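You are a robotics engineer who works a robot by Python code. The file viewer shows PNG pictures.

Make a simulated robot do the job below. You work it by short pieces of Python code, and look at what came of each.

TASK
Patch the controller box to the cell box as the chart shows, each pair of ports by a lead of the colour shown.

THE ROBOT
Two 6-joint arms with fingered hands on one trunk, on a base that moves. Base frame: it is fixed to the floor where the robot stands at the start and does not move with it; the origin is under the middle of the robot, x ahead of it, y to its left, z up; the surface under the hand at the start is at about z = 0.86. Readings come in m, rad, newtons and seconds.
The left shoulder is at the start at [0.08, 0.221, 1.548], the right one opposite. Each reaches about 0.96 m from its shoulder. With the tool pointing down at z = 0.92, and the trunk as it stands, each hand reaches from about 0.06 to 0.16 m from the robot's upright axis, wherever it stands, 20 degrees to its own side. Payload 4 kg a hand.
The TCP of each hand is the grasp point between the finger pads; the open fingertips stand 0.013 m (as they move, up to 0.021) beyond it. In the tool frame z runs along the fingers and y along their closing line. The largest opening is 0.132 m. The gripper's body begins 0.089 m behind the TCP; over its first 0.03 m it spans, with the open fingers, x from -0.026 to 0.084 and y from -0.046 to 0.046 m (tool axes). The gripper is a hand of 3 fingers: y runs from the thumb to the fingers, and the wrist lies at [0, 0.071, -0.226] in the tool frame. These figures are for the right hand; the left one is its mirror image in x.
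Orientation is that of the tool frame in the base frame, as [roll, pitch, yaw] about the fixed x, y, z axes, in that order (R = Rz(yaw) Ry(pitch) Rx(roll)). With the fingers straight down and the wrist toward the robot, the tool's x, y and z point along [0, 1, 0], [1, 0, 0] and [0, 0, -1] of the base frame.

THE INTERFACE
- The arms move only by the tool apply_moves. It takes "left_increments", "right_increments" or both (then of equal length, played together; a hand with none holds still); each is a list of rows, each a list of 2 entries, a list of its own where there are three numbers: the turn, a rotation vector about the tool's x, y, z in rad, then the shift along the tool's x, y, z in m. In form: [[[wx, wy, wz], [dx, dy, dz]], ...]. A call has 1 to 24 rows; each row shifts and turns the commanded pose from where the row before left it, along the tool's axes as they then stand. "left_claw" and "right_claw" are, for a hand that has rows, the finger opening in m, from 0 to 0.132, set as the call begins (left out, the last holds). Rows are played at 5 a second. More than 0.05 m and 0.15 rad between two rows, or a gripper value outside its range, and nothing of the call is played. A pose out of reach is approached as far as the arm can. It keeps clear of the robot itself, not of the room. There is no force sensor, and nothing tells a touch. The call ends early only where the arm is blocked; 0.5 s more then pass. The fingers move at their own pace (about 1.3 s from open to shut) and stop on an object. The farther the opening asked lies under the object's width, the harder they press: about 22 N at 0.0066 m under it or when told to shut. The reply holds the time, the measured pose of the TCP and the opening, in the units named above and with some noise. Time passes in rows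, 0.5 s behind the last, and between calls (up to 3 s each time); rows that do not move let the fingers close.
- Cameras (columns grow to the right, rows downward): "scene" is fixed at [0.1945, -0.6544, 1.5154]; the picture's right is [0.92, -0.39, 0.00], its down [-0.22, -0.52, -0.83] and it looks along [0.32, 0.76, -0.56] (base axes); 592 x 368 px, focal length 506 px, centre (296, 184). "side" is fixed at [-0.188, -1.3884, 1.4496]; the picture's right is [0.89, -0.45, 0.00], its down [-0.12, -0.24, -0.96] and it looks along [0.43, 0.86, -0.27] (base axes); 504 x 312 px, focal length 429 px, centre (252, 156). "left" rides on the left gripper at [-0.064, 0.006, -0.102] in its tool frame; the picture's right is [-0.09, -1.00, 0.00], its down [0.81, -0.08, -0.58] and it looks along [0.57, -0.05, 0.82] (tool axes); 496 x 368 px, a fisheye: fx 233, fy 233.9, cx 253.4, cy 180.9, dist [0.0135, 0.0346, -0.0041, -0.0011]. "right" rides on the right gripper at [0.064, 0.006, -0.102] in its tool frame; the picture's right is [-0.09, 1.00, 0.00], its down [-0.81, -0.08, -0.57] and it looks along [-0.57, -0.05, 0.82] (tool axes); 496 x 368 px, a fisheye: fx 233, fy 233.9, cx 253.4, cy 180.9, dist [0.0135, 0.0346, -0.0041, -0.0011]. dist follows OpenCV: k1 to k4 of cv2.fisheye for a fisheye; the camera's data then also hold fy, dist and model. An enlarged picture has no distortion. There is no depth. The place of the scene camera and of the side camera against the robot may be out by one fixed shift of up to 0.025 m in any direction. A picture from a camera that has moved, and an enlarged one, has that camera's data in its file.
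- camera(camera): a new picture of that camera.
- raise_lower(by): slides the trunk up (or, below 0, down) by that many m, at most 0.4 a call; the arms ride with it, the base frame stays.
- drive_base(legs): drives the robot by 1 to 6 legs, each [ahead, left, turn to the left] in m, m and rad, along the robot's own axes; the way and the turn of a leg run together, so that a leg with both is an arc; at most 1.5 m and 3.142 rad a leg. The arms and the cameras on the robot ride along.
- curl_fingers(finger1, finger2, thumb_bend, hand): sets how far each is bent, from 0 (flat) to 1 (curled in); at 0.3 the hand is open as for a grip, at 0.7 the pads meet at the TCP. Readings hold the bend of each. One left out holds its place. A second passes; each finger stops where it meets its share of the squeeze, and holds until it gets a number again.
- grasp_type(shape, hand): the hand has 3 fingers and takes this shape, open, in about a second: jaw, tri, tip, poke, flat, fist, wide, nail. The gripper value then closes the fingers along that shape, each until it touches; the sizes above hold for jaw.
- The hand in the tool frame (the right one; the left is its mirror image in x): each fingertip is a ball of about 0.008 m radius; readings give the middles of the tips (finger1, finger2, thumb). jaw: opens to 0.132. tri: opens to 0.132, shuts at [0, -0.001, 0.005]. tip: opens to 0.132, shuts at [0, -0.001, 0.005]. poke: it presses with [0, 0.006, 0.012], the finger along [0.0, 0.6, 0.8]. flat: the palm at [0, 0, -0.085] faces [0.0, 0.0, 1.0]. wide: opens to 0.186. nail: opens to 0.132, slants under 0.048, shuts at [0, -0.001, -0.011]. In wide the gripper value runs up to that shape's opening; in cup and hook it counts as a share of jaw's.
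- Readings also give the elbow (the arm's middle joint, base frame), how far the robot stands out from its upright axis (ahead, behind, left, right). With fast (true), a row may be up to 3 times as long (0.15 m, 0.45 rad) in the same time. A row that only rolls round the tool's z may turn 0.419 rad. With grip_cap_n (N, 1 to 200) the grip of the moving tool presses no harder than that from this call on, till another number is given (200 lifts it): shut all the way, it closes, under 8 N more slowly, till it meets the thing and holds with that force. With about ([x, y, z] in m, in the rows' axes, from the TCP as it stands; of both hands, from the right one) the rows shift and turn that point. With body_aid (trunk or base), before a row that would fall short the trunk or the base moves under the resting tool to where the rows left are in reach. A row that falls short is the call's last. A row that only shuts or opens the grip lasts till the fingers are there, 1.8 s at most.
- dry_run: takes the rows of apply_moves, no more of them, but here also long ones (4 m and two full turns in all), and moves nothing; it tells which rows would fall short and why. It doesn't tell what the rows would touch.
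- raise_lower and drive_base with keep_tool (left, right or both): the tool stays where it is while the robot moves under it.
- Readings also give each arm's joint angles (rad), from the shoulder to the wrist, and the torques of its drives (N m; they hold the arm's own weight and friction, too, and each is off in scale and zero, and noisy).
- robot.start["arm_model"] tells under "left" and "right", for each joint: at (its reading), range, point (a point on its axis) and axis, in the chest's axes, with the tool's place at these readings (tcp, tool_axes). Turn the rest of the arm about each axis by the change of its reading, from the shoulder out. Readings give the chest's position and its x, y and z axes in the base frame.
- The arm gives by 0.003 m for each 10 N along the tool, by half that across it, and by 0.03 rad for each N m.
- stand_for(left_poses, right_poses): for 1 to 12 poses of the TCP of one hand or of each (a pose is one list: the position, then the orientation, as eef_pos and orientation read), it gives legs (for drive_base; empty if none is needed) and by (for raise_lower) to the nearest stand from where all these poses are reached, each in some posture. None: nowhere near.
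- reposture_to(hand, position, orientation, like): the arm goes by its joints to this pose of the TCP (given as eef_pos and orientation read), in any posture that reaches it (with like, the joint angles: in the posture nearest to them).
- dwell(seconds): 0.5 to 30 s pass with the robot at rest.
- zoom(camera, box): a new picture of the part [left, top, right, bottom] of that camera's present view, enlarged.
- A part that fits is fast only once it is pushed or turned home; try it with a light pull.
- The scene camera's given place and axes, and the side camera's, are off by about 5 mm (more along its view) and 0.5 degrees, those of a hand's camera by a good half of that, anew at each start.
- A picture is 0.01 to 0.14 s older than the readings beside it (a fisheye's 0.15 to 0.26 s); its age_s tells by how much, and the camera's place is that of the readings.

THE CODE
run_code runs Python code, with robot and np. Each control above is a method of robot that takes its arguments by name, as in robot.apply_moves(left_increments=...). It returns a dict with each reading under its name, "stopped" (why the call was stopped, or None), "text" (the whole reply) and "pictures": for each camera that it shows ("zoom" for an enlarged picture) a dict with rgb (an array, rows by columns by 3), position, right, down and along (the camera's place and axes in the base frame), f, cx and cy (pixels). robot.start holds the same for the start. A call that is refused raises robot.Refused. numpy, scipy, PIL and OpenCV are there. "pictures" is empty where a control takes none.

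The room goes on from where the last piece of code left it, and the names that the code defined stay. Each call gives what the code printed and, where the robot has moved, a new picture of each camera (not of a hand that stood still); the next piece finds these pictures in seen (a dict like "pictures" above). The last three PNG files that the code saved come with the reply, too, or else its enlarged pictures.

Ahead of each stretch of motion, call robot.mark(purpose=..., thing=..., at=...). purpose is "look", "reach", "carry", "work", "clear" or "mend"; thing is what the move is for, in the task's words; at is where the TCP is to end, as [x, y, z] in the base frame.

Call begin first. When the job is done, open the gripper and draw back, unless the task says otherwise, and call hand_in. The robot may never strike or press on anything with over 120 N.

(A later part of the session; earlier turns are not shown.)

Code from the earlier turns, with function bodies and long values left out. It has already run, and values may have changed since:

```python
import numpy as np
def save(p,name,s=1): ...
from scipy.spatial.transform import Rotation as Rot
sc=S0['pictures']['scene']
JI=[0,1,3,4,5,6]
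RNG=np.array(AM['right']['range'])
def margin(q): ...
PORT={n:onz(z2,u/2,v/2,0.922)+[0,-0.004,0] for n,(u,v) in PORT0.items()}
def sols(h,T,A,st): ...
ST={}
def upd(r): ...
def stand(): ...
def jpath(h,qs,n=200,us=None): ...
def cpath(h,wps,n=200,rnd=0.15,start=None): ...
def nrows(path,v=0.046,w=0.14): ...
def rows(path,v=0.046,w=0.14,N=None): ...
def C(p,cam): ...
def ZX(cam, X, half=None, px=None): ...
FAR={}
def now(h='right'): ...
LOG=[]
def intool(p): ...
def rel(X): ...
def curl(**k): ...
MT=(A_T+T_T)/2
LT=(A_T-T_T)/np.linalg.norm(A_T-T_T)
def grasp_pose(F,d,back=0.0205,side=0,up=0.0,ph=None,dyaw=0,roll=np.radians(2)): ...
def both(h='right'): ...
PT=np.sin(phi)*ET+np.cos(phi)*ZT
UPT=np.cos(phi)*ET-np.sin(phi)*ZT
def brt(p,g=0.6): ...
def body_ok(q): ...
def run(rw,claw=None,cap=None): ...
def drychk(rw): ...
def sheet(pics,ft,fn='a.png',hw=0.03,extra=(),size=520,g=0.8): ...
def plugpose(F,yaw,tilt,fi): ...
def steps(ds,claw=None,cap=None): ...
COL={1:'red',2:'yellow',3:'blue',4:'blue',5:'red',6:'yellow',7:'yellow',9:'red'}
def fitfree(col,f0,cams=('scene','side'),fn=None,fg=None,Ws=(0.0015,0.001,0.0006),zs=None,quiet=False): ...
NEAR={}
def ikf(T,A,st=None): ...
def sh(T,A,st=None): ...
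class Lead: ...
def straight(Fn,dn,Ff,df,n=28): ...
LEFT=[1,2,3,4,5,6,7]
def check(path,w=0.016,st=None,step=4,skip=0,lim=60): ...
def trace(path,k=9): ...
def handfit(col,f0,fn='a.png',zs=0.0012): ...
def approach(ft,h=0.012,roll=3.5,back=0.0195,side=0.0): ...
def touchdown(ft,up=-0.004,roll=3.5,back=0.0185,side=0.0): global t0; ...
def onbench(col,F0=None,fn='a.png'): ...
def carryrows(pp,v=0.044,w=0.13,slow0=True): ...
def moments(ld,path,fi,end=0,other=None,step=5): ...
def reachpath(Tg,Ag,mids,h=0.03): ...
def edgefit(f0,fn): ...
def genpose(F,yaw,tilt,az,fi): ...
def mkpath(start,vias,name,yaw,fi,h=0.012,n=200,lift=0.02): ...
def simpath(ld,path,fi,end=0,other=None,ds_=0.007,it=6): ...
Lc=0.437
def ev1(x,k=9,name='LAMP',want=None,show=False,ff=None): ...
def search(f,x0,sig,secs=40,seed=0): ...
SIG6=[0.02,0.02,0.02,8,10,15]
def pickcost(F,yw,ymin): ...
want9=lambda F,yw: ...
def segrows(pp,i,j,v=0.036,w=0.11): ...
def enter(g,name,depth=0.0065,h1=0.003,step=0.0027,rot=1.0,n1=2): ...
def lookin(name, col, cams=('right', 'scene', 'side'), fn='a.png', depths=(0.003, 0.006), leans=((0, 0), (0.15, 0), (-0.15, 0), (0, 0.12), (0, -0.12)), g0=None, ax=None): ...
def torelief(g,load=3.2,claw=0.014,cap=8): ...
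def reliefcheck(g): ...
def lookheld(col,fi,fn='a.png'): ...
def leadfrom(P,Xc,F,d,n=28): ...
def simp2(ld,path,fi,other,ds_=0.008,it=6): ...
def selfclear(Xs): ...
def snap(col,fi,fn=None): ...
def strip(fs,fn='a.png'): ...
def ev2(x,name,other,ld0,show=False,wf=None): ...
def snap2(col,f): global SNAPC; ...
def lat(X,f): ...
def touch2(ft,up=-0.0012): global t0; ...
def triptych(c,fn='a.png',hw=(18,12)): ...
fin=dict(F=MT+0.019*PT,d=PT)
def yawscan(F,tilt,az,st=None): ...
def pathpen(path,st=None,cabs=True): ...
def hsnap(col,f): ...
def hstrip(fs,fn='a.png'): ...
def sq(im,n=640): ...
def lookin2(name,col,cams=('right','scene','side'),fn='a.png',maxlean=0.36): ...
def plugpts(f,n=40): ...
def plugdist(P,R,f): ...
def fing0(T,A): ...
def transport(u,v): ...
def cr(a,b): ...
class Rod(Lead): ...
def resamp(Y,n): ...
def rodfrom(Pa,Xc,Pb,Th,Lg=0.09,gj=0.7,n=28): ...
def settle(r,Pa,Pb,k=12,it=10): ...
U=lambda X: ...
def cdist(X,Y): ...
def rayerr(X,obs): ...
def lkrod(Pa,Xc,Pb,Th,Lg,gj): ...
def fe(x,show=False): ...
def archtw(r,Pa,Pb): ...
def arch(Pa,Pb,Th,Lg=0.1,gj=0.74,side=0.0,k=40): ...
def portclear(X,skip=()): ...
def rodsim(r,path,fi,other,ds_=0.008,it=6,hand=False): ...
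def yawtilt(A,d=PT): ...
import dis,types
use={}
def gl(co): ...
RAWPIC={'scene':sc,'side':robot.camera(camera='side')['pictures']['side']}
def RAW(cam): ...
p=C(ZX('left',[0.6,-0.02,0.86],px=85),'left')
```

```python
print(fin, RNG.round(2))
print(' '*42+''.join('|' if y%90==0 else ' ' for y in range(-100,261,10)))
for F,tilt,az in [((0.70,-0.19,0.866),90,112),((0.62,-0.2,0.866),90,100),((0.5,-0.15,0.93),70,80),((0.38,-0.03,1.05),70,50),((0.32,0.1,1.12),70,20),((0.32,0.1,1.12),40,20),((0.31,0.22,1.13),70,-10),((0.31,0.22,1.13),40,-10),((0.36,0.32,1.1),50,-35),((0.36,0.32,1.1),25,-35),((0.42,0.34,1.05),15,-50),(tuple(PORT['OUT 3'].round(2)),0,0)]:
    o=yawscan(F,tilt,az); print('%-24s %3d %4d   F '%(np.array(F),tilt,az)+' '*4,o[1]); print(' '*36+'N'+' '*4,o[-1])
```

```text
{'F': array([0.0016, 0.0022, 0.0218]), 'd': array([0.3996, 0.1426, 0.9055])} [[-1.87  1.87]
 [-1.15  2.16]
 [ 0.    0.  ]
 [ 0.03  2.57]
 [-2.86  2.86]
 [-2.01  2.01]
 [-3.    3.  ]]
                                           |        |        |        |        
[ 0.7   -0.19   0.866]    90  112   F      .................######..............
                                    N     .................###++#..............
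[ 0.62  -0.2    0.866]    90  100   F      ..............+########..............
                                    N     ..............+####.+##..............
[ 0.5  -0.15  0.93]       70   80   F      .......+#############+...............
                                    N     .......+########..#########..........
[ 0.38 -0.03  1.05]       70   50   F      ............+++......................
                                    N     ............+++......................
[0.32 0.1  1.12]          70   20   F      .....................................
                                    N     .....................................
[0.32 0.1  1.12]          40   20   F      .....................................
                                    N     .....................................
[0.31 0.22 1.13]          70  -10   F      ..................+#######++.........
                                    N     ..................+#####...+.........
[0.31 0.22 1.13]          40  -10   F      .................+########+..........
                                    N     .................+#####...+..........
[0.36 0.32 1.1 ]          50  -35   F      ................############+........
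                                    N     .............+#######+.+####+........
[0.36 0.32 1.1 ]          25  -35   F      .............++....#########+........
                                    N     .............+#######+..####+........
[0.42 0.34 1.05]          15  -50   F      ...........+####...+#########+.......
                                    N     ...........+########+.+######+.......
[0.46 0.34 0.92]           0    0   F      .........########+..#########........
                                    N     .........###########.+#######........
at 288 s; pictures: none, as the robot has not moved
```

```python
def showq(lab,T,A,st=None):
    ss=sols('right',T,A,stand() if st is None else st); print('%-22s'%lab,'  '.join('%s %s m%.2f b%.2f'%('F' if q[5]>0 else 'N',q[JI].round(2),margin(q),body_ok(q)) for q in sorted(ss,key=lambda q:-q[5])))
print(ST['right_joint angles'])
showq('near7',*grasp_pose(NEAR[7]['F'],NEAR[7]['d'],up=0))
showq('draw',*genpose((0.35,-0.2,0.89),5,75,10,fin)); showq('mid',*genpose((0.49,-0.07,0.97),10,31,-21,fin))
for y in (0,30,60,90,120,150): showq('BELT L %d'%y,*plugpose(PORT['BELT L'],y,0,fin))
for F,y,t in (((0.55,0.1,1.05),60,20),((0.62,0.0,1.02),85,50),((0.68,-0.1,0.96),105,75),((0.72,-0.16,0.866),120,90),((0.65,-0.17,0.866),105,90),((0.62,0.0,1.0),130,60),((0.55,0.15,1.08),147,35)): showq('%s %d'%(F[:2],y),*genpose(F,y,t,y,fin))
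for k in ('OUT 1','OUT 2','OUT 3','SUPPLY 1','SUPPLY 2','IN 1','IN 2'):
    for y in (130,160,175): showq('%s %d'%(k,y),*plugpose(PORT[k],y,0,fin))
```

```text
[-0.812, 0.026, 0.0, 1.979, 2.44, 1.108, 1.332]
near7                  F [-0.    0.37  0.82  2.49  1.91  0.83] m0.10 b0.27  N [-0.    0.37  0.82 -0.65 -1.91 -2.31] m0.10 b0.27
draw                   F [0.12 0.17 1.31 2.34 1.76 0.59] m0.25 b0.20  N [ 0.12  0.17  1.31 -0.8  -1.76 -2.56] m0.25 b0.20
mid                    F [0.08 0.08 1.89 2.87 1.65 0.91] m-0.00 b0.17  N [ 0.08  0.08  1.89 -0.28 -1.65 -2.23] m0.36 b0.17
BELT L 0               F [-0.94  0.17  1.51  2.21  1.75  2.09] m0.26 b0.16  N [-0.94  0.17  1.51 -0.94 -1.75 -1.05] m0.26 b0.16
BELT L 30              F [-0.85 -0.    1.71  2.31  1.29  1.68] m0.55 b0.12  N [-0.85 -0.    1.71 -0.83 -1.29 -1.46] m0.72 b0.12
BELT L 60              F [-0.67 -0.07  1.79  2.74  0.87  1.03] m0.12 b0.11  N [-0.67 -0.07  1.79 -0.4  -0.87 -2.11] m0.78 b0.11
BELT L 90              F [-0.48 -0.    1.71 -2.79  0.84  0.09] m0.07 b0.13  N [-0.48 -0.    1.71  0.35 -0.84 -3.06] m-0.05 b0.13
BELT L 120             F [-0.39  0.17  1.52 -2.36  1.16 -0.55] m0.51 b0.19  N [-0.39  0.17  1.52  0.79 -1.16  2.59] m0.41 b0.19
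BELT L 150             F [-0.39  0.38  1.22 -2.22  1.5  -0.96] m0.51 b0.26  N [-0.39  0.38  1.22  0.92 -1.5   2.18] m0.51 b0.26
(0.55, 0.1) 60         F [-0.33  0.22  1.93  2.94  1.47  0.41] m-0.08 b0.21  N [-0.33  0.22  1.93 -0.2  -1.47 -2.73] m0.27 b0.21
(0.62, 0.0) 85         F [-0.27  0.41  1.53  2.86  1.42 -0.23] m0.01 b0.28  N [-0.27  0.41  1.53 -0.29 -1.42  2.91] m0.09 b0.28
(0.68, -0.1) 105       F [-0.21  0.38  1.23  2.64  1.   -0.6 ] m0.22 b0.27  N [-0.21  0.38  1.23 -0.5  -1.    2.54] m0.46 b0.27
(0.72, -0.16) 120      F [-0.11  0.46  0.65  2.1   0.39 -0.35] m0.30 b0.30  N [-0.11  0.46  0.65 -1.04 -0.39  2.79] m0.21 b0.30
(0.65, -0.17) 105      F [-0.17  0.37  0.8   2.07  0.67 -0.17] m0.45 b0.27  N [-0.17  0.37  0.8  -1.07 -0.67  2.97] m0.03 b0.27
(0.62, 0.0) 130        F [-0.26  0.18  1.74 -3.12  1.28 -1.05] m-0.25 b0.20  N [-0.26  0.18  1.74  0.03 -1.28  2.1 ] m0.72 b0.20
(0.55, 0.15) 147       F [-0.38  0.35  1.86 -2.69  1.75 -0.91] m0.17 b0.25  N [-0.38  0.35  1.86  0.45 -1.75  2.23] m0.25 b0.25
OUT 1 130              F [-0.72  0.57  0.91 -2.34  0.9  -0.59] m0.52 b0.28  N [-0.72  0.57  0.91  0.8  -0.9   2.56] m0.45 b0.28
OUT 1 160              
OUT 1 175              
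OUT 2 130              F [-0.64  0.42  1.15 -2.35  1.03 -0.58] m0.51 b0.25  N [-0.64  0.42  1.15  0.79 -1.03  2.57] m0.44 b0.25
OUT 2 160              F [-0.63  0.73  0.63 -2.19  1.31 -1.12] m0.28 b0.32  N [-0.63  0.73  0.63  0.96 -1.31  2.03] m0.28 b0.32
OUT 2 175              
OUT 3 130              F [-0.54  0.31  1.31 -2.33  1.13 -0.6 ] m0.53 b0.23  N [-0.54  0.31  1.31  0.81 -1.13  2.54] m0.46 b0.23
OUT 3 160              F [-0.55  0.55  0.94 -2.21  1.45 -1.06] m0.56 b0.29  N [-0.55  0.55  0.94  0.93 -1.45  2.08] m0.56 b0.29
OUT 3 175              F [-0.57  0.71  0.66 -2.23  1.57 -1.29] m0.31 b0.33  N [-0.57  0.71  0.66  0.91 -1.57  1.85] m0.31 b0.33
SUPPLY 1 130           
SUPPLY 1 160           
SUPPLY 1 175           
SUPPLY 2 130           F [-0.56  0.65  0.77 -2.25  0.99 -0.77] m0.42 b0.32  N [-0.56  0.65  0.77  0.89 -0.99  2.37] m0.42 b0.32
SUPPLY 2 160           
SUPPLY 2 175           
IN 1 130               F [-0.82  0.39  1.2  -2.45  0.92 -0.4 ] m0.41 b0.22  N [-0.82  0.39  1.2   0.69 -0.92  2.74] m0.26 b0.22
IN 1 160               F [-0.79  0.66  0.75 -2.2   1.21 -0.98] m0.40 b0.28  N [-0.79  0.66  0.75  0.94 -1.21  2.17] m0.40 b0.28
IN 1 175               
IN 2 130               F [-0.74  0.26  1.39 -2.43  1.01 -0.43] m0.43 b0.20  N [-0.74  0.26  1.39  0.71 -1.01  2.71] m0.29 b0.20
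IN 2 160               F [-0.72  0.48  1.05 -2.22  1.34 -0.92] m0.64 b0.26  N [-0.72  0.48  1.05  0.92 -1.34  2.22] m0.66 b0.26
IN 2 175               F [-0.73  0.62  0.82 -2.21  1.48 -1.14] m0.47 b0.28  N [-0.73  0.62  0.82  0.93 -1.48  2.  ] m0.47 b0.28
at 288 s; pictures: none, as the robot has not moved
```

```python
BR=1; fi=dict(fin); phi=np.radians(27)
PK=dict(back=0.0195,side=0.003,ph=np.radians(27),dyaw=np.radians(-3),roll=np.radians(1.5))
start=grasp_pose(NEAR[7]['F'],NEAR[7]['d'],up=0,**PK); print(sh(*start))
Tn,An=start; dloc=An.T@NEAR[7]['d']; fi=dict(F=An.T@(NEAR[7]['F']+[0,-0.003,0]-Tn),d=Rot.from_rotvec(UPT*0).apply(dloc)); print(fi,rel(fi['F']))
def ev1(x,k,name,want=None,show=False):
    vias=x[:-1].reshape(-1,6); pp=mkpath(start,vias,name,x[-1],fi,n=26,lift=0.012); pen=pathpen(pp)
    if pen>40 and not show: return 100+pen
    ff=FAR[k]; t,a=pp[0]; ld=Lead(straight(t+a@fi['F'],a@fi['d'],ff['F'],ff['d']),Lg=0.1,wp=0.4,mu=0.8,L=Lc)
    m=simpath(ld,pp+[plugpose(PORT[name],x[-1],0,fi)],fi); Fe=ld.X[-1]; d=Fe-ld.X[-2]; yw=np.degrees(np.arctan2(d[1],d[0]))
    land=want(Fe,yw) if want else 0; c=np.mean((m[:,0]**2+0.15*m[:,1]**2)**2)**0.25+pen+land+0.3*nrows(pp)
    if show: print('cost %.1f pen %.1f land %.1f rows %d'%(c,pen,land,nrows(pp)),'far',Fe.round(3),'yaw %.0f'%yw,'\n Mp',m[:,0].round(0),'\n My',m[:,1].round(0)); return ld
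    return c
def mkwant(ymax,xmax=0.76): return lambda F,yw:400*max(0,F[1]-ymax)+300*max(0,F[0]-xmax)+0.4*max(0,yw+52)+0.2*max(0,-72-yw)
x7=np.r_[np.ravel([(0.33,-0.2,0.89,5,77,12),(0.49,-0.07,0.97,6,31,-21),(0.56,0.1,1.03,24,15,-67)]),33]
ld=ev1(x7,7,'TABLE',mkwant(-0.14),True)
x7=search(lambda x:ev1(x,7,'TABLE',mkwant(-0.14)),x7,np.r_[np.tile(SIG6,3),8],secs=50)
ld=ev1(x7,7,'TABLE',mkwant(-0.14),True); print(x7[:-1].reshape(-1,6).round(2),x7[-1])
```

```text
[0.8176 2.5147 1.9172 0.8502] m0.09 b0.27
{'F': array([0.0011, 0.0009, 0.0228]), 'd': array([0.4462, 0.1074, 0.8885])} [19.53 -0.97 -1.35]
cost 129.5 pen 71.4 land 38.6 rows 17 far [ 0.838 -0.109  0.865] yaw -45 
 Mp [ 3. 10. 14. 17. 20. -1.  2.  3.  4.  5.  6.  7.  8.  9.  9.  8.  7.  7.  6.  4.  3.  3.  6. 11. 11.  8.  6.] 
 My [ -1.   2.   2.   3.   3.  -2.  -9. -11. -12. -13. -14. -15. -16. -18. -19. -21. -23. -26. -28. -30. -33. -36. -37. -44. -49. -41. -33.]
evals 171 cost 19.6
cost 19.6 pen 0.1 land 0.0 rows 24 far [ 0.716 -0.14   0.865] yaw -54 
 Mp [  3.   9.  11.  12.  12.  13.  16.  11.   5.   2.   3.   7.   9.   9.   6.   0.  -6. -10. -12. -11. -10.  -7.  -2.   2.   2.  -5.  -9.] 
 My [ -1.   5.   8.  11.  12.  13.  15.  -8. -18. -19. -18. -18. -19. -20. -22. -23. -23. -22. -23. -25. -27. -30. -34. -33. -27. -24. -20.]
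[[  0.23  -0.33   0.94  -6.28  93.21  -0.11]
 [  0.56  -0.12   0.95 -16.94  35.89 -18.95]
 [  0.6    0.22   0.98  22.87 -16.82 -88.89]] 10.764056717592608
at 288 s; pictures: none, as the robot has not moved
```

```python
xn=np.r_[np.ravel([(0.27,-0.31,0.90,0,85,10),(0.53,-0.10,0.95,0,36,-15),(0.575,0.11,1.0,22,10,-60)]),28]; sg=np.r_[np.tile(SIG6,3),8]
f7=lambda x:ev1(x,7,'TABLE',mkwant(-0.142,0.75))+0.12*np.sum(((x-xn)/sg)**2)
x7=search(f7,xn,sg,secs=50,seed=1)
ld=ev1(x7,7,'TABLE',mkwant(-0.142,0.75),True); print(x7[:-1].reshape(-1,6).round(2),x7[-1])
pp=mkpath(start,x7[:-1].reshape(-1,6),'TABLE',x7[-1],fi,lift=0.012); print(check(pp,w=0.012))
hov=grasp_pose(NEAR[7]['F'],NEAR[7]['d'],up=0.045,**PK)
T,A=both(); mid=genpose((0.47,0.05,1.04),15,40,0,fin)
pt_=cpath('right',[mid,(hov[0]+[0.01,0,0.03],hov[1]),hov],start=(T,A)); print(check(pt_)); trace(pt_)
```

```text
evals 171 cost 24.6
cost 18.8 pen 0.0 land 0.2 rows 24 far [ 0.709 -0.142  0.865] yaw -54 
 Mp [  3.   7.   8.   7.   7.   7.   8.   7.   3.  -5. -12. -11.  -5.  -2.  -1.  -2.  -4.  -4.  -4.  -4.  -2.  -1.   1.  -2.  -7. -13. -15.] 
 My [ -1.   6.   9.  12.  15.  17.  19.  -5. -19. -24. -21. -17. -17. -18. -19. -20. -21. -23. -25. -28. -31. -33. -36. -34. -28. -21. -16.]
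[[  0.22  -0.36   0.88  -3.68  91.84  -3.96]
 [  0.51  -0.09   0.93  -8.67  44.13 -11.16]
 [  0.59   0.2    1.04   8.5    3.01 -55.59]] 27.331292038767106
margin (0.05, 4, 5) body 0.14 dq 0.10 rows 26 qend [-0.6   0.03  1.75  2.44  1.17  1.51] {'cell': (26, 'B0', 199), 'table': (0, 'T0', 0), 'cab8': (30, 'cam', 199), 'cab9': (-5, 'A0', 199)}
margin (-0.15, 160, 5) body 0.13 dq 0.05 rows 16 qend [0.03 0.31 1.06 2.47 2.06 0.73] {'table': (44, 'T0', 199), 'cab8': (49, 'B0', 60)}
0 [0.499 0.288 1.072] z [ 0.42  0.43 -0.8 ] W [0.34 0.22 1.23] [-0.8   0.03  1.96  2.45  1.1   1.33]
24 [0.494 0.231 1.069] z [ 0.29  0.34 -0.9 ] W [0.37 0.19 1.26] [-0.7   0.06  2.03  2.57  1.36  1.21]
49 [0.489 0.173 1.066] z [ 0.12  0.25 -0.96] W [0.4  0.15 1.29] [-0.57  0.11  2.04  2.64  1.62  1.11]
74 [0.484 0.114 1.063] z [-0.06  0.19 -0.98] W [0.45 0.12 1.3 ] [-0.44  0.17  1.99  2.67  1.83  1.02]
99 [0.479 0.056 1.06 ] z [-0.25  0.15 -0.96] W [0.49 0.07 1.3 ] [-0.3   0.24  1.9   2.67  2.01  0.93]
124 [0.453 0.007 1.034] z [-0.46  0.11 -0.88] W [0.52 0.04 1.26] [-0.21  0.25  1.76  2.63  2.1   0.84]
149 [ 0.423 -0.039  1.002] z [-0.65  0.08 -0.75] W [0.55 0.   1.2 ] [-0.12  0.26  1.58  2.57  2.15  0.75]
174 [ 0.393 -0.086  0.971] z [-0.81  0.07 -0.58] W [ 0.56 -0.04  1.13] [-0.03  0.28  1.34  2.49  2.15  0.69]
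199 [ 0.364 -0.115  0.921] z [-0.89  0.08 -0.46] W [ 0.56 -0.07  1.05] [0.03 0.31 1.06 2.47 2.06 0.73]
at 288 s; pictures: none, as the robot has not moved
```

```python
hov=grasp_pose(NEAR[7]['F'],NEAR[7]['d'],up=0.017,**dict(PK,side=0.001))
T,A=both()
pt_=cpath('right',[genpose((0.47,0.07,1.04),18,24,0,fin),genpose((0.365,-0.085,0.925),3,70,0,fin),hov],start=(T,A)); print(check(pt_)); trace(pt_)
rw=segrows(pt_,0,199,v=0.046,w=0.14); print(len(rw),drychk(rw))
```

```text
margin (-0.01, 176, 5) body 0.13 dq 0.08 rows 16 qend [0.02 0.35 0.92 2.5  1.98 0.81] {'table': (16, 'T0', 199), 'cab8': (46, 'B0', 52)}
0 [0.499 0.288 1.072] z [ 0.42  0.43 -0.8 ] W [0.34 0.22 1.23] [-0.8   0.03  1.96  2.45  1.1   1.33]
24 [0.491 0.222 1.069] z [ 0.32  0.33 -0.89] W [0.36 0.18 1.26] [-0.7   0.03  2.05  2.54  1.35  1.24]
49 [0.483 0.154 1.066] z [ 0.18  0.25 -0.95] W [0.38 0.14 1.28] [-0.56  0.04  2.1   2.6   1.58  1.15]
74 [0.474 0.087 1.06 ] z [ 0.03  0.18 -0.98] W [0.42 0.1  1.29] [-0.42  0.08  2.09  2.63  1.78  1.06]
99 [0.454 0.034 1.035] z [-0.17  0.13 -0.98] W [0.45 0.06 1.27] [-0.29  0.1   2.    2.64  1.91  0.96]
124 [ 0.427 -0.012  0.999] z [-0.39  0.09 -0.92] W [0.48 0.02 1.23] [-0.2   0.11  1.85  2.63  1.99  0.87]
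149 [ 0.4   -0.057  0.963] z [-0.59  0.07 -0.8 ] W [ 0.51 -0.01  1.17] [-0.1   0.14  1.65  2.58  2.02  0.79]
174 [ 0.378 -0.092  0.927] z [-0.76  0.07 -0.65] W [ 0.53 -0.04  1.1 ] [-0.02  0.2   1.36  2.53  2.02  0.76]
199 [ 0.364 -0.113  0.893] z [-0.89  0.08 -0.46] W [ 0.56 -0.07  1.02] [0.02 0.35 0.92 2.5  1.98 0.81]
right hand would fall short: row 12 (row 12: joint 5 at its end (1 is at the shoulder); short by 0.01 m and 0.052 rad; another posture of the arm reaches the last pose; with body_aid the robot looks for a place from which the rows are in reach)
right fingertips at the last pose, as now bent (base frame): [[0.352, -0.101, 0.906], [0.363, -0.091, 0.887], [0.362, -0.131, 0.882]]
17 False
at 288 s; pictures: scene, side
```

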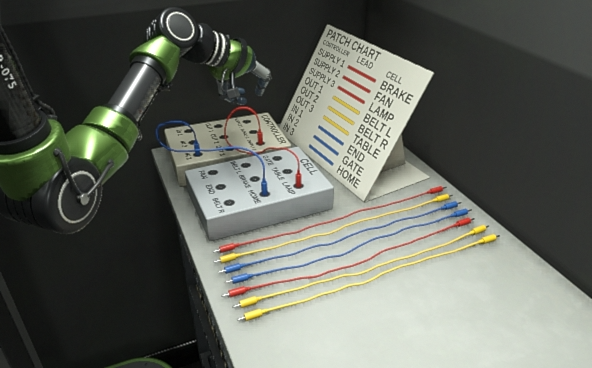

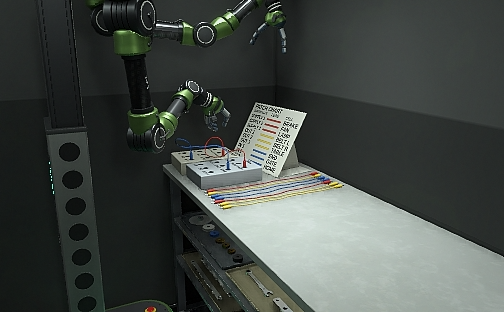

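```python
qh=ikf(*hov); qv=ikf(*genpose((0.365,-0.085,0.915),3,68,0,fin)); qm=ikf(*genpose((0.46,0.09,1.035),18,15,0,fin)); print(qm.round(2),qv.round(2),qh.round(2))
def jto(qs,goal,n=200):
    # joint-space path that ends exactly at the goal pose
    p=jpath('right',qs,n); dT=goal[0]-p[-1][0]; dw=Rot.from_matrix(goal[1]@p[-1][1].T).as_rotvec(); T,A=both(); e0=T-p[0][0]; w0=Rot.from_matrix(A@p[0][1].T).as_rotvec()
    return [(t+u*dT+(1-u)*e0,Rot.from_rotvec(u*dw+(1-u)*w0).as_matrix()@a) for u,(t,a) in zip(np.linspace(0,1,n),p)]
pt_=jto([qm,qv,qh],hov); print(check(pt_)); trace(pt_)
rw=segrows(pt_,0,199,v=0.046,w=0.14); print(len(rw),drychk(rw))
```

```text
[-0.47 -0.02  0.    2.16  2.54  1.72  1.17] [-0.03  0.15  0.    1.49  2.55  1.98  0.78] [0.02 0.35 0.   0.92 2.5  1.98 0.81]
margin (0.03, 199, 5) body 0.13 dq 0.06 rows 16 qend [0.02 0.35 0.92 2.5  1.98 0.81] {'table': (16, 'T0', 199), 'cab8': (44, 'B0', 36)}
0 [0.499 0.288 1.072] z [ 0.42  0.43 -0.8 ] W [0.34 0.22 1.23] [-0.8   0.03  1.96  2.45  1.1   1.33]
24 [0.492 0.178 1.069] z [ 0.32  0.28 -0.9 ] W [0.36 0.16 1.27] [-0.64  0.    2.1   2.51  1.44  1.26]
49 [0.467 0.096 1.057] z [ 0.16  0.18 -0.97] W [0.38 0.11 1.28] [-0.49 -0.01  2.15  2.54  1.69  1.18]
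74 [0.451 0.029 1.032] z [-0.02  0.1  -1.  ] W [0.41 0.06 1.26] [-0.34  0.01  2.09  2.55  1.81  1.07]
99 [ 0.425 -0.032  0.987] z [-0.31  0.04 -0.95] W [0.46 0.02 1.21] [-0.19  0.05  1.89  2.55  1.91  0.92]
124 [ 0.396 -0.074  0.948] z [-0.58  0.05 -0.82] W [ 0.5  -0.02  1.15] [-0.08  0.11  1.63  2.55  1.97  0.81]
149 [ 0.38  -0.092  0.92 ] z [-0.72  0.07 -0.69] W [ 0.52 -0.05  1.1 ] [-0.02  0.18  1.4   2.55  1.98  0.78]
174 [ 0.371 -0.105  0.902] z [-0.81  0.08 -0.58] W [ 0.54 -0.06  1.06] [0.01 0.25 1.17 2.53 1.98 0.78]
199 [ 0.364 -0.113  0.893] z [-0.89  0.08 -0.46] W [ 0.56 -0.07  1.02] [0.02 0.35 0.92 2.5  1.98 0.81]
17 True
at 288 s; pictures: scene, side
```

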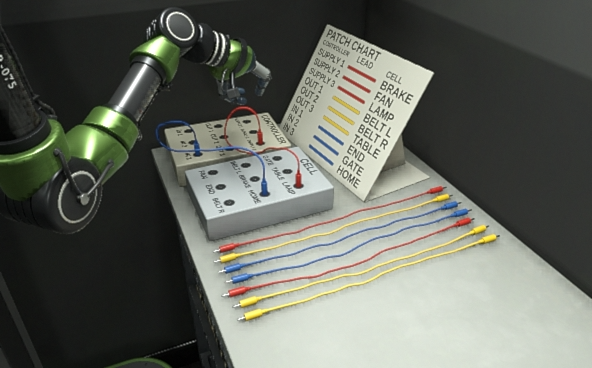

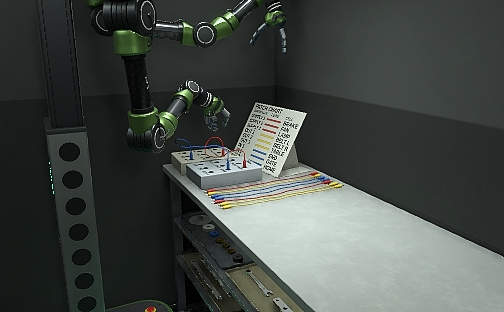

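```python
robot.mark(purpose='reach',thing='yellow lead, near plug',at=(hov[0]-[0,0,0.017]).tolist())
run(rw,claw=0.0125,cap=10)
fh=handfit('yel' if 'yel' in COL.values() else COL[7],NEAR[7]); print(rel(ST['right_fingertips']),ST['right_bend'],ST['right_joint angles'])
f6=handfit(COL[6],NEAR[6],fn='b.png')
```

```text
plug [ 0.3442 -0.1096  0.8662] yaw 179.8 [(44, 55)] rel [ 19.59   0.99 -17.45]
[[ 10.37   4.91  20.12]
 [  0.76  15.95   1.56]
 [ -0.27 -16.05  -0.75]] [0.66, 0.66, 0.67] [0.023, 0.325, 0.0, 0.962, 2.505, 1.986, 0.796]
plug [ 0.3462 -0.0804  0.8671] yaw 179.5 [(11, 14)] rel [ 19.06  30.25 -15.98]
at 292 s; pictures: scene, right, side, a.png, b.png
```

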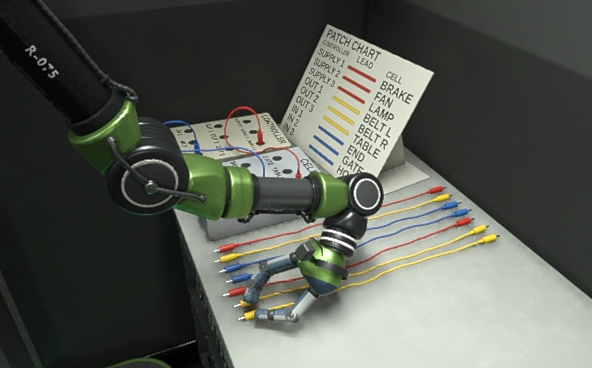

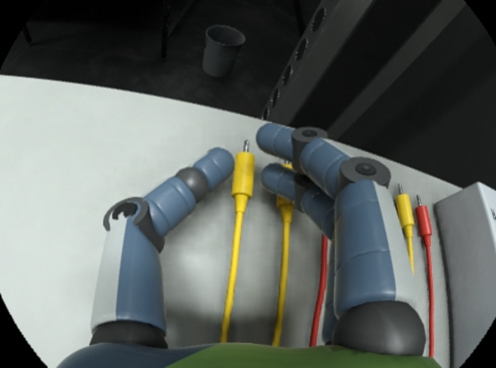

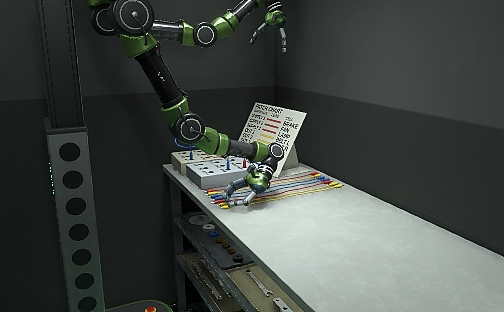

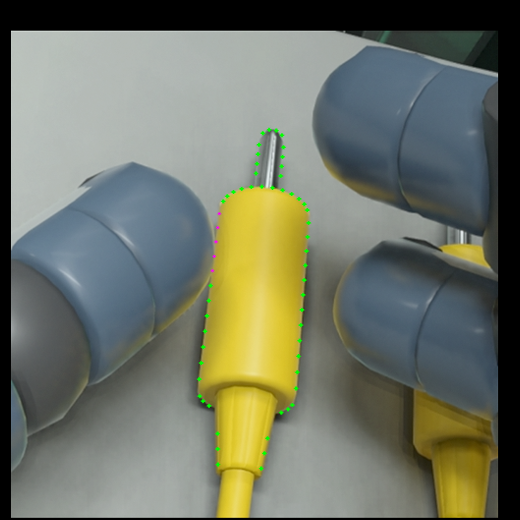

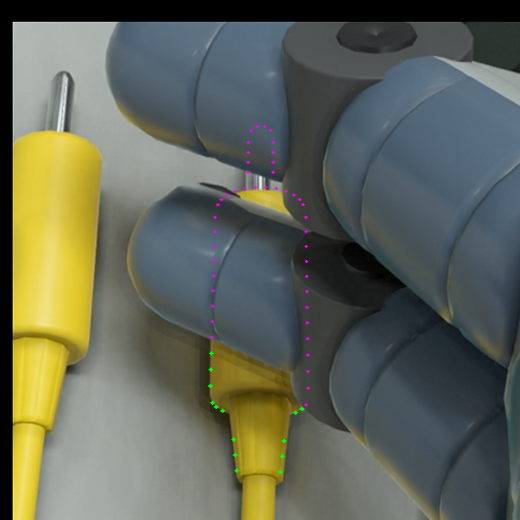

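```python
tipsO=np.array(ST['right_fingertips']); f6=dict(NEAR[6]); f6['F']=NEAR[6]['F']+(fh['F']-NEAR[7]['F'])
for up_ in (8,6,4.5,3,2,1,0):
    o=[]
    for s_ in (1,2,3,4,5):
        T,A=grasp_pose(fh['F'],fh['d'],up=up_*1e-3+fh['F'][2]-0.8665,**dict(PK,side=s_*1e-3)); P,R=fing0(T,A)
        o.append('%5.1f/%4.1f'%(plugdist(P,R,f6).min()*1e3,plugdist(P,R,fh).min()*1e3))
    print(up_,*o,'low %.1f'%((P[:,2]-R).min()*1e3-860))
```

```text
8   3.6/ 4.4   4.3/ 3.7   5.0/ 2.9   5.8/ 2.1   6.5/ 1.4 low 6.9
6   2.2/ 3.4   2.9/ 2.5   3.6/ 1.7   4.4/ 0.9   5.1/ 0.1 low 4.9
4.5   1.2/ 2.6   1.9/ 1.7   2.6/ 0.9   3.3/ 0.0   4.0/-0.8 low 3.4
3   0.1/ 2.0   0.8/ 1.1   1.6/ 0.2   2.3/-0.7   3.0/-1.6 low 1.9
2  -0.6/ 1.7   0.2/ 0.7   0.9/-0.2   1.6/-1.1   2.3/-2.1 low 0.9
1  -1.3/ 1.4  -0.6/ 0.4   0.2/-0.5   0.9/-1.5   1.6/-2.4 low -0.1
0  -2.0/ 1.2  -1.3/ 0.2  -0.5/-0.8   0.2/-1.8   0.9/-2.7 low -1.1
at 292 s; pictures: none, as the robot has not moved
```

```python
PK['side']=0.0033
touch2(fh,up=-0.0005)
fh2=handfit(COL[7],fh)
```

```text
force [-0.1 -2.   4.9] z 0.8766 cmd 0.8748 tips [[0.8, 16.0, 1.6], [-0.2, -14.7, -0.6]]
plug [ 0.3453 -0.112   0.8646] yaw 179.7 [(36, 45)] rel [18.34  0.8  -2.77]
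at 293 s; pictures: scene, right, side, a.png
```

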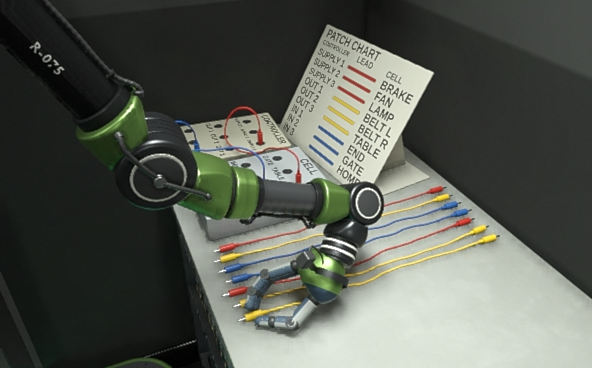

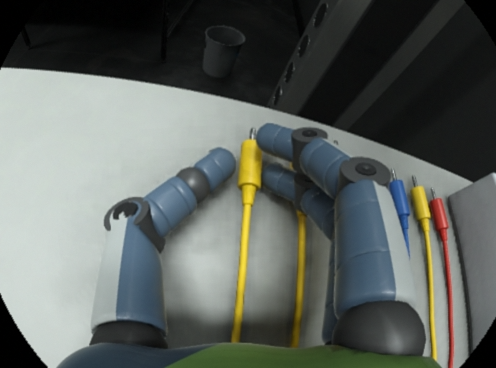

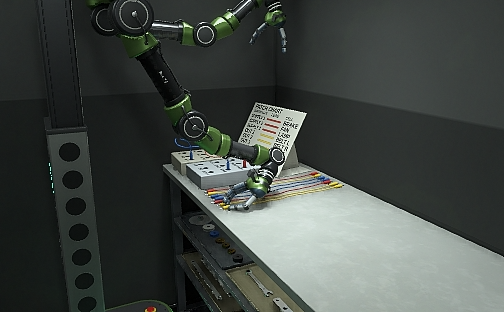

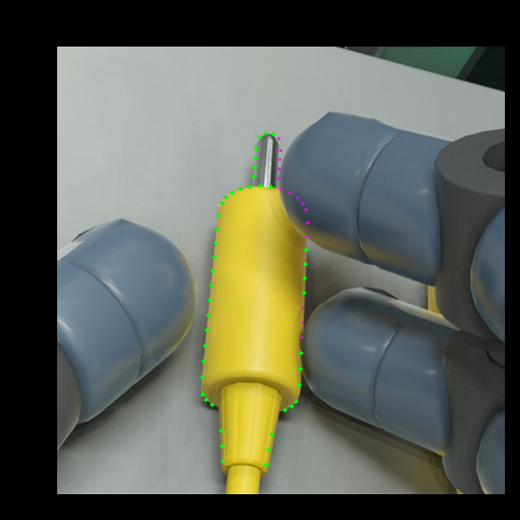

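```python
curl(finger2=0.695,thumb_bend=0.68)
robot.mark(purpose='carry',thing='yellow lead, near plug to TABLE',at=plugpose(PORT['TABLE'],27,0,fi)[0].tolist())
steps([(0,0,2.5),(0,-0.5,3),(-0.5,-1,4),(-1,-2,4)])
T,A=now(); f0=dict(F=A.T@(fh2['F']+[-0.0015,-0.0035,0.0125]-T),d=A.T@fh2['d']); f0['F']=f0['F']-UPT*(rel(f0['F'])[2]+2.5)*1e-3
f1=hsnap(COL[7],f0); sheet([intool(f1['pics'][0])],f1,'a.png',size=600)
```

```text
bend [0.66, 0.68, 0.66] tips rel [[10.37, 4.91, 20.12], [-0.56, 12.19, -0.7], [-0.75, -14.46, -0.19]] w 0.0154
t 296.6 F [17.  -3.4 -3.4] lat/up [1.5 1. ] off [6. 4.] [(39, 48)] [0.66, 0.66, 0.7] [[1.7, 15.0, -0.4], [1.4, -10.6, 1.0]]
at 297 s; pictures: scene, right, side, a.png
```

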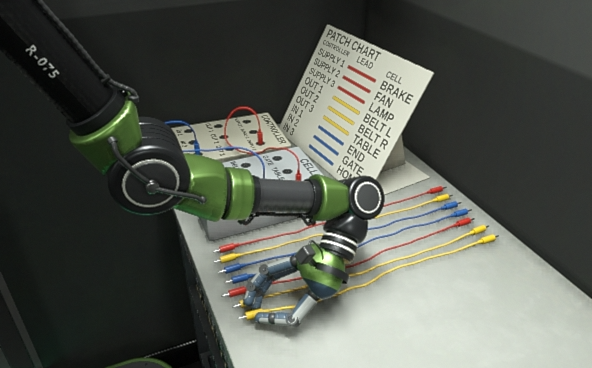

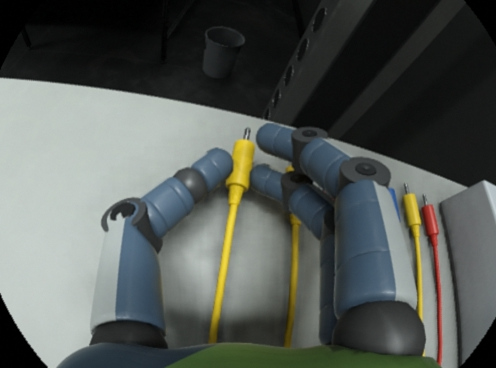

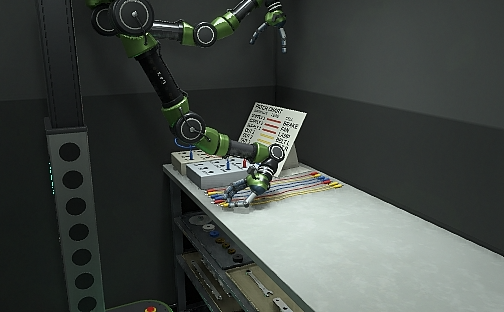

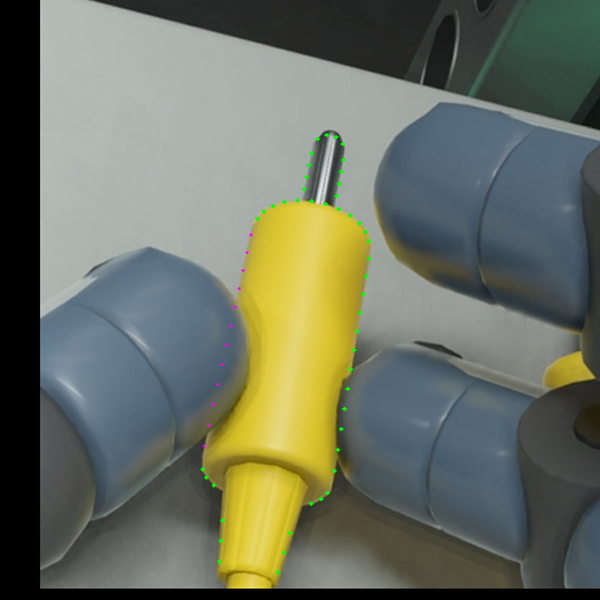

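```python
f1=snap2(COL[7],dict(F=MT+0.0175*PT+0.001*LT-0.002*UPT,d=f1['d'])); strip([f1],'a.png')
```

```text
t 296.6 hand F [16.55 -3.48 -3.06] lat/up [ 1.9 -0.8] [(37, 47)] | world F [ 342.9 -118.5  877.8] pitch 1.8 yaw 176.7 [(23, 40), (21, 33)] [0.66, 0.66, 0.7] [[1.7, 15.0, -0.4], [1.4, -10.6, 1.0]]
at 297 s; pictures: a.png
```

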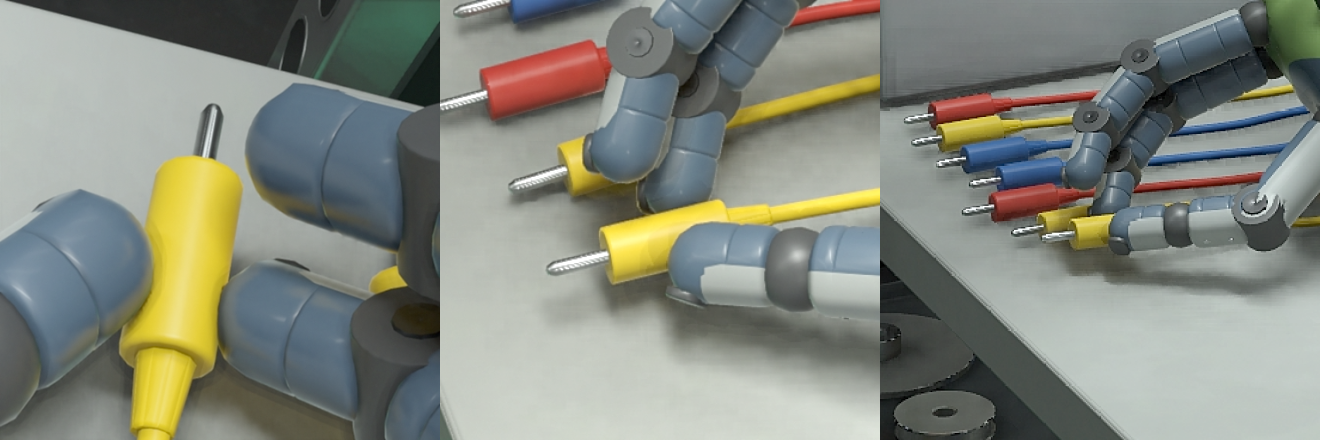

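```python
r=upd(robot.dwell(seconds=0.5)); LOG.append(r); print(ST['right_bend'],rel(ST['right_fingertips']).tolist(),ST['right_gripper_width'])
f2=snap2(COL[7],dict(F=MT+0.017*PT+0.0*LT-0.003*UPT,d=f1['d'])); strip([f2],'a.png'); T,A=now(); print(rel(A.T@(f2['w']['F']-T)))
```

```text
[0.66, 0.67, 0.7] [[10.37, 4.91, 20.12], [1.14, 14.58, 1.04], [1.4, -10.58, 1.0]] 0.0117
t 297.6 hand F [18.08 -0.34 -2.03] lat/up [0.4 1.3] [(30, 38)] | world F [ 341.3 -113.1  878. ] pitch -4.2 yaw 171.5 [(15, 47), (15, 34)] [0.66, 0.67, 0.7] [[1.1, 14.6, 1.0], [1.4, -10.6, 1.0]]
[21.22  0.04 -2.25]
at 298 s; pictures: scene, right, side, a.png
```

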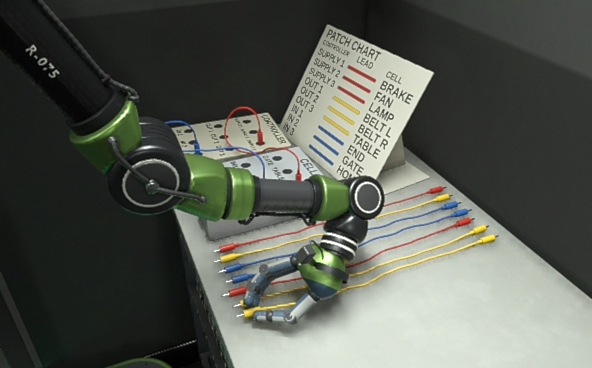

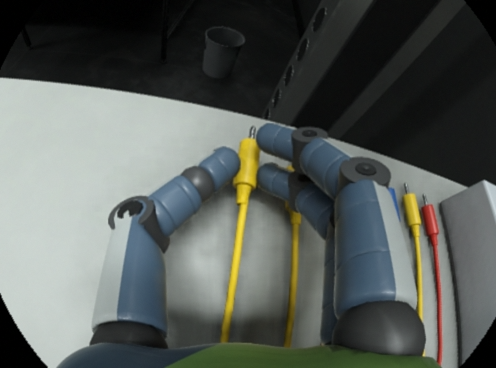

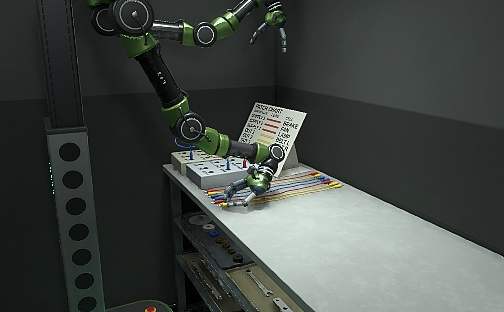

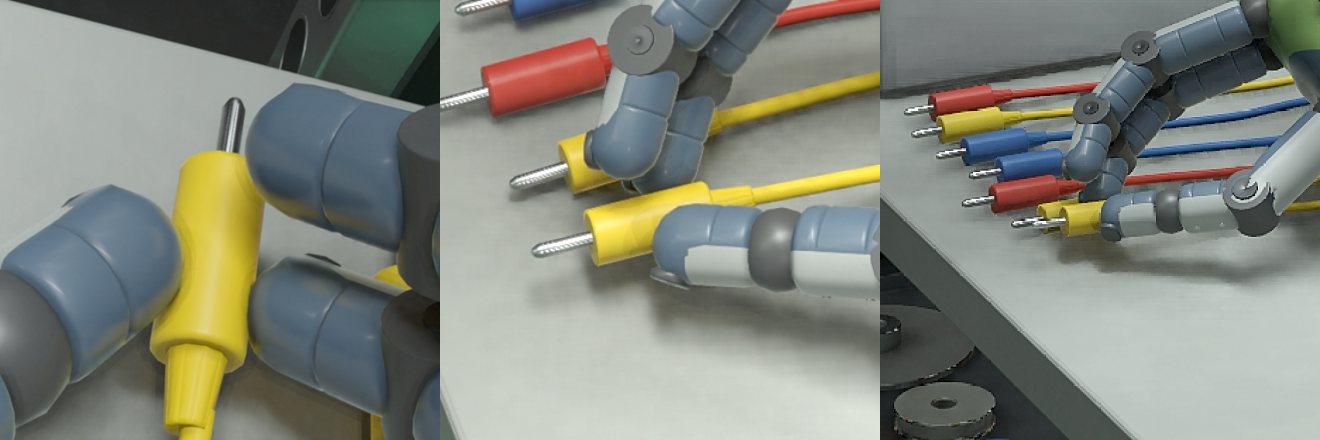

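```python
fi=dict(F=f2['F'].copy(),d=f2['d'].copy()); start=both(); V=x7[:-1].reshape(-1,6).copy(); V[0,2]=0.885; V[0,4]=88; V[0,3]=0; V[0,5]=2
pp=mkpath(start,V,'TABLE',27,fi,lift=0); print(check(pp,w=0.012))
Ts=np.array([t for t,_ in pp]); iturn=int(Ts[:,1].argmin()); print(iturn,Ts[iturn])
def slow(pp,i,j,v=0.025,w=0.08):
    Ts=np.array([t for t,_ in pp]); s=np.cumsum(np.linalg.norm(np.diff(Ts,axis=0),axis=1))
    vv=np.minimum(np.interp(s[-1]-s,[0,0.035,0.09],[0.013,0.02,v]),np.interp(s,[0,0.04],[0.015,v])); return rows(pp[i:j+1],vv[i:j],w)
rw=slow(pp,0,iturn); print(len(rw),len(slow(pp,iturn,199)))
if drychk(rw):
    run(rw); f3=hsnap(COL[7],f2); sheet([intool(f3['pics'][0])],f3,'a.png',size=500)
```

```text
margin (0.05, 0, 5) body 0.14 dq 0.07 rows 25 qend [-0.63  0.04  1.73  2.37  1.19  1.53] {'cell': (24, 'B0', 199), 'table': (12, 'T0', 0), 'cab8': (28, 'cam', 199), 'cab9': (-5, 'A0', 199)}
48 [ 0.2479 -0.3497  0.8958]
13 35
t 300.7 F [19.   0.5 -1.2] lat/up [-1.4  1.9] off [1.1 2.9] [(19, 33)] [0.66, 0.66, 0.7] [[1.1, 14.6, 1.0], [1.4, -10.6, 1.0]]
at 301 s; pictures: scene, right, side, a.png
```

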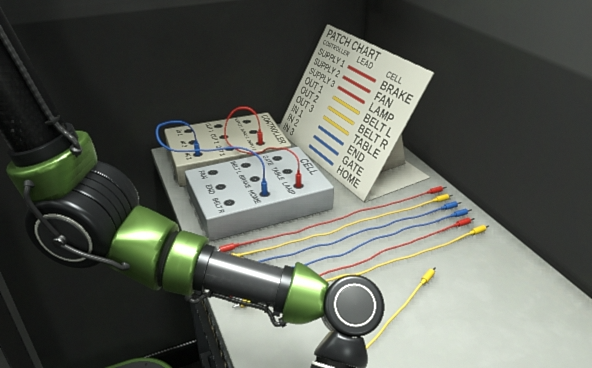

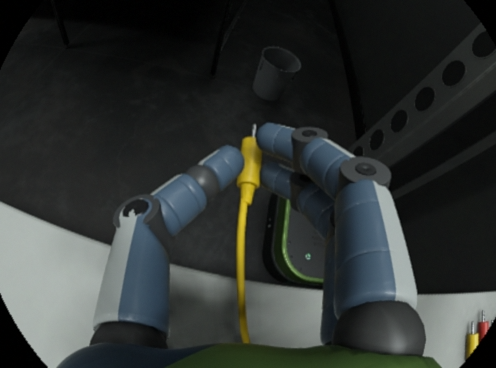

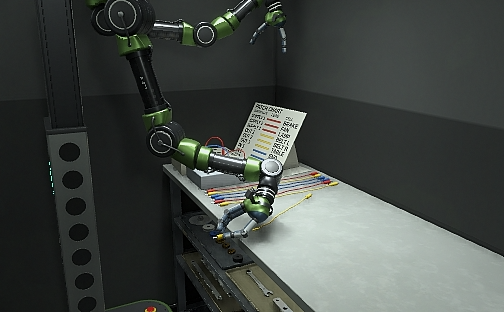

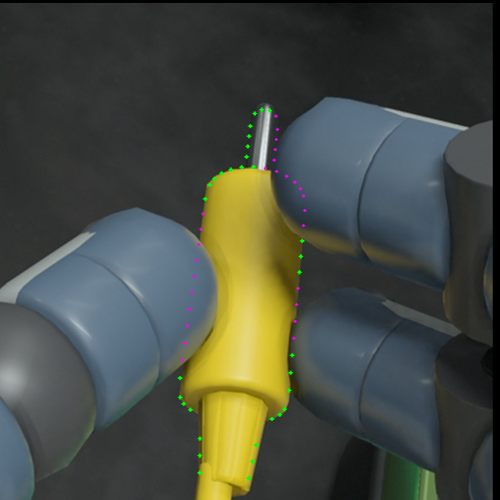

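```python
rwall=slow(pp,iturn,199); Ts=np.array([t for t,_ in pp]); imid=int(np.argmax((Ts[:,1]>0.09)&(np.arange(200)>iturn))); rw=slow(pp,iturn,imid); print(imid,Ts[imid],len(rw),len(slow(pp,imid,199)))
if len(rw)<=24 and drychk(rw):
    run(rw); f4=hsnap(COL[7],f3); sheet([intool(f4['pics'][0])],f4,'a.png',size=500)
```

```text
153 [0.5575 0.0941 1.0189] 25 12
at 301 s; pictures: none, as the robot has not moved
```

```python
imid=149; rw=slow(pp,iturn,imid); print(imid,Ts[imid],len(rw),len(slow(pp,imid,199)))
if len(rw)<=24 and drychk(rw):
    run(rw); f4=hsnap(COL[7],f3); sheet([intool(f4['pics'][0])],f4,'a.png',size=500)
```

```text
149 [0.5527 0.0735 1.0115] 24 13
t 306.0 F [15.1  1.9 -3.9] lat/up [11.1 -7.6] off [0.1 2. ] [(9, 10)] [0.66, 0.69, 0.68] [[-0.3, 12.1, -0.5], [0.6, -14.0, 1.0]]
at 306 s; pictures: scene, right, side, a.png
```

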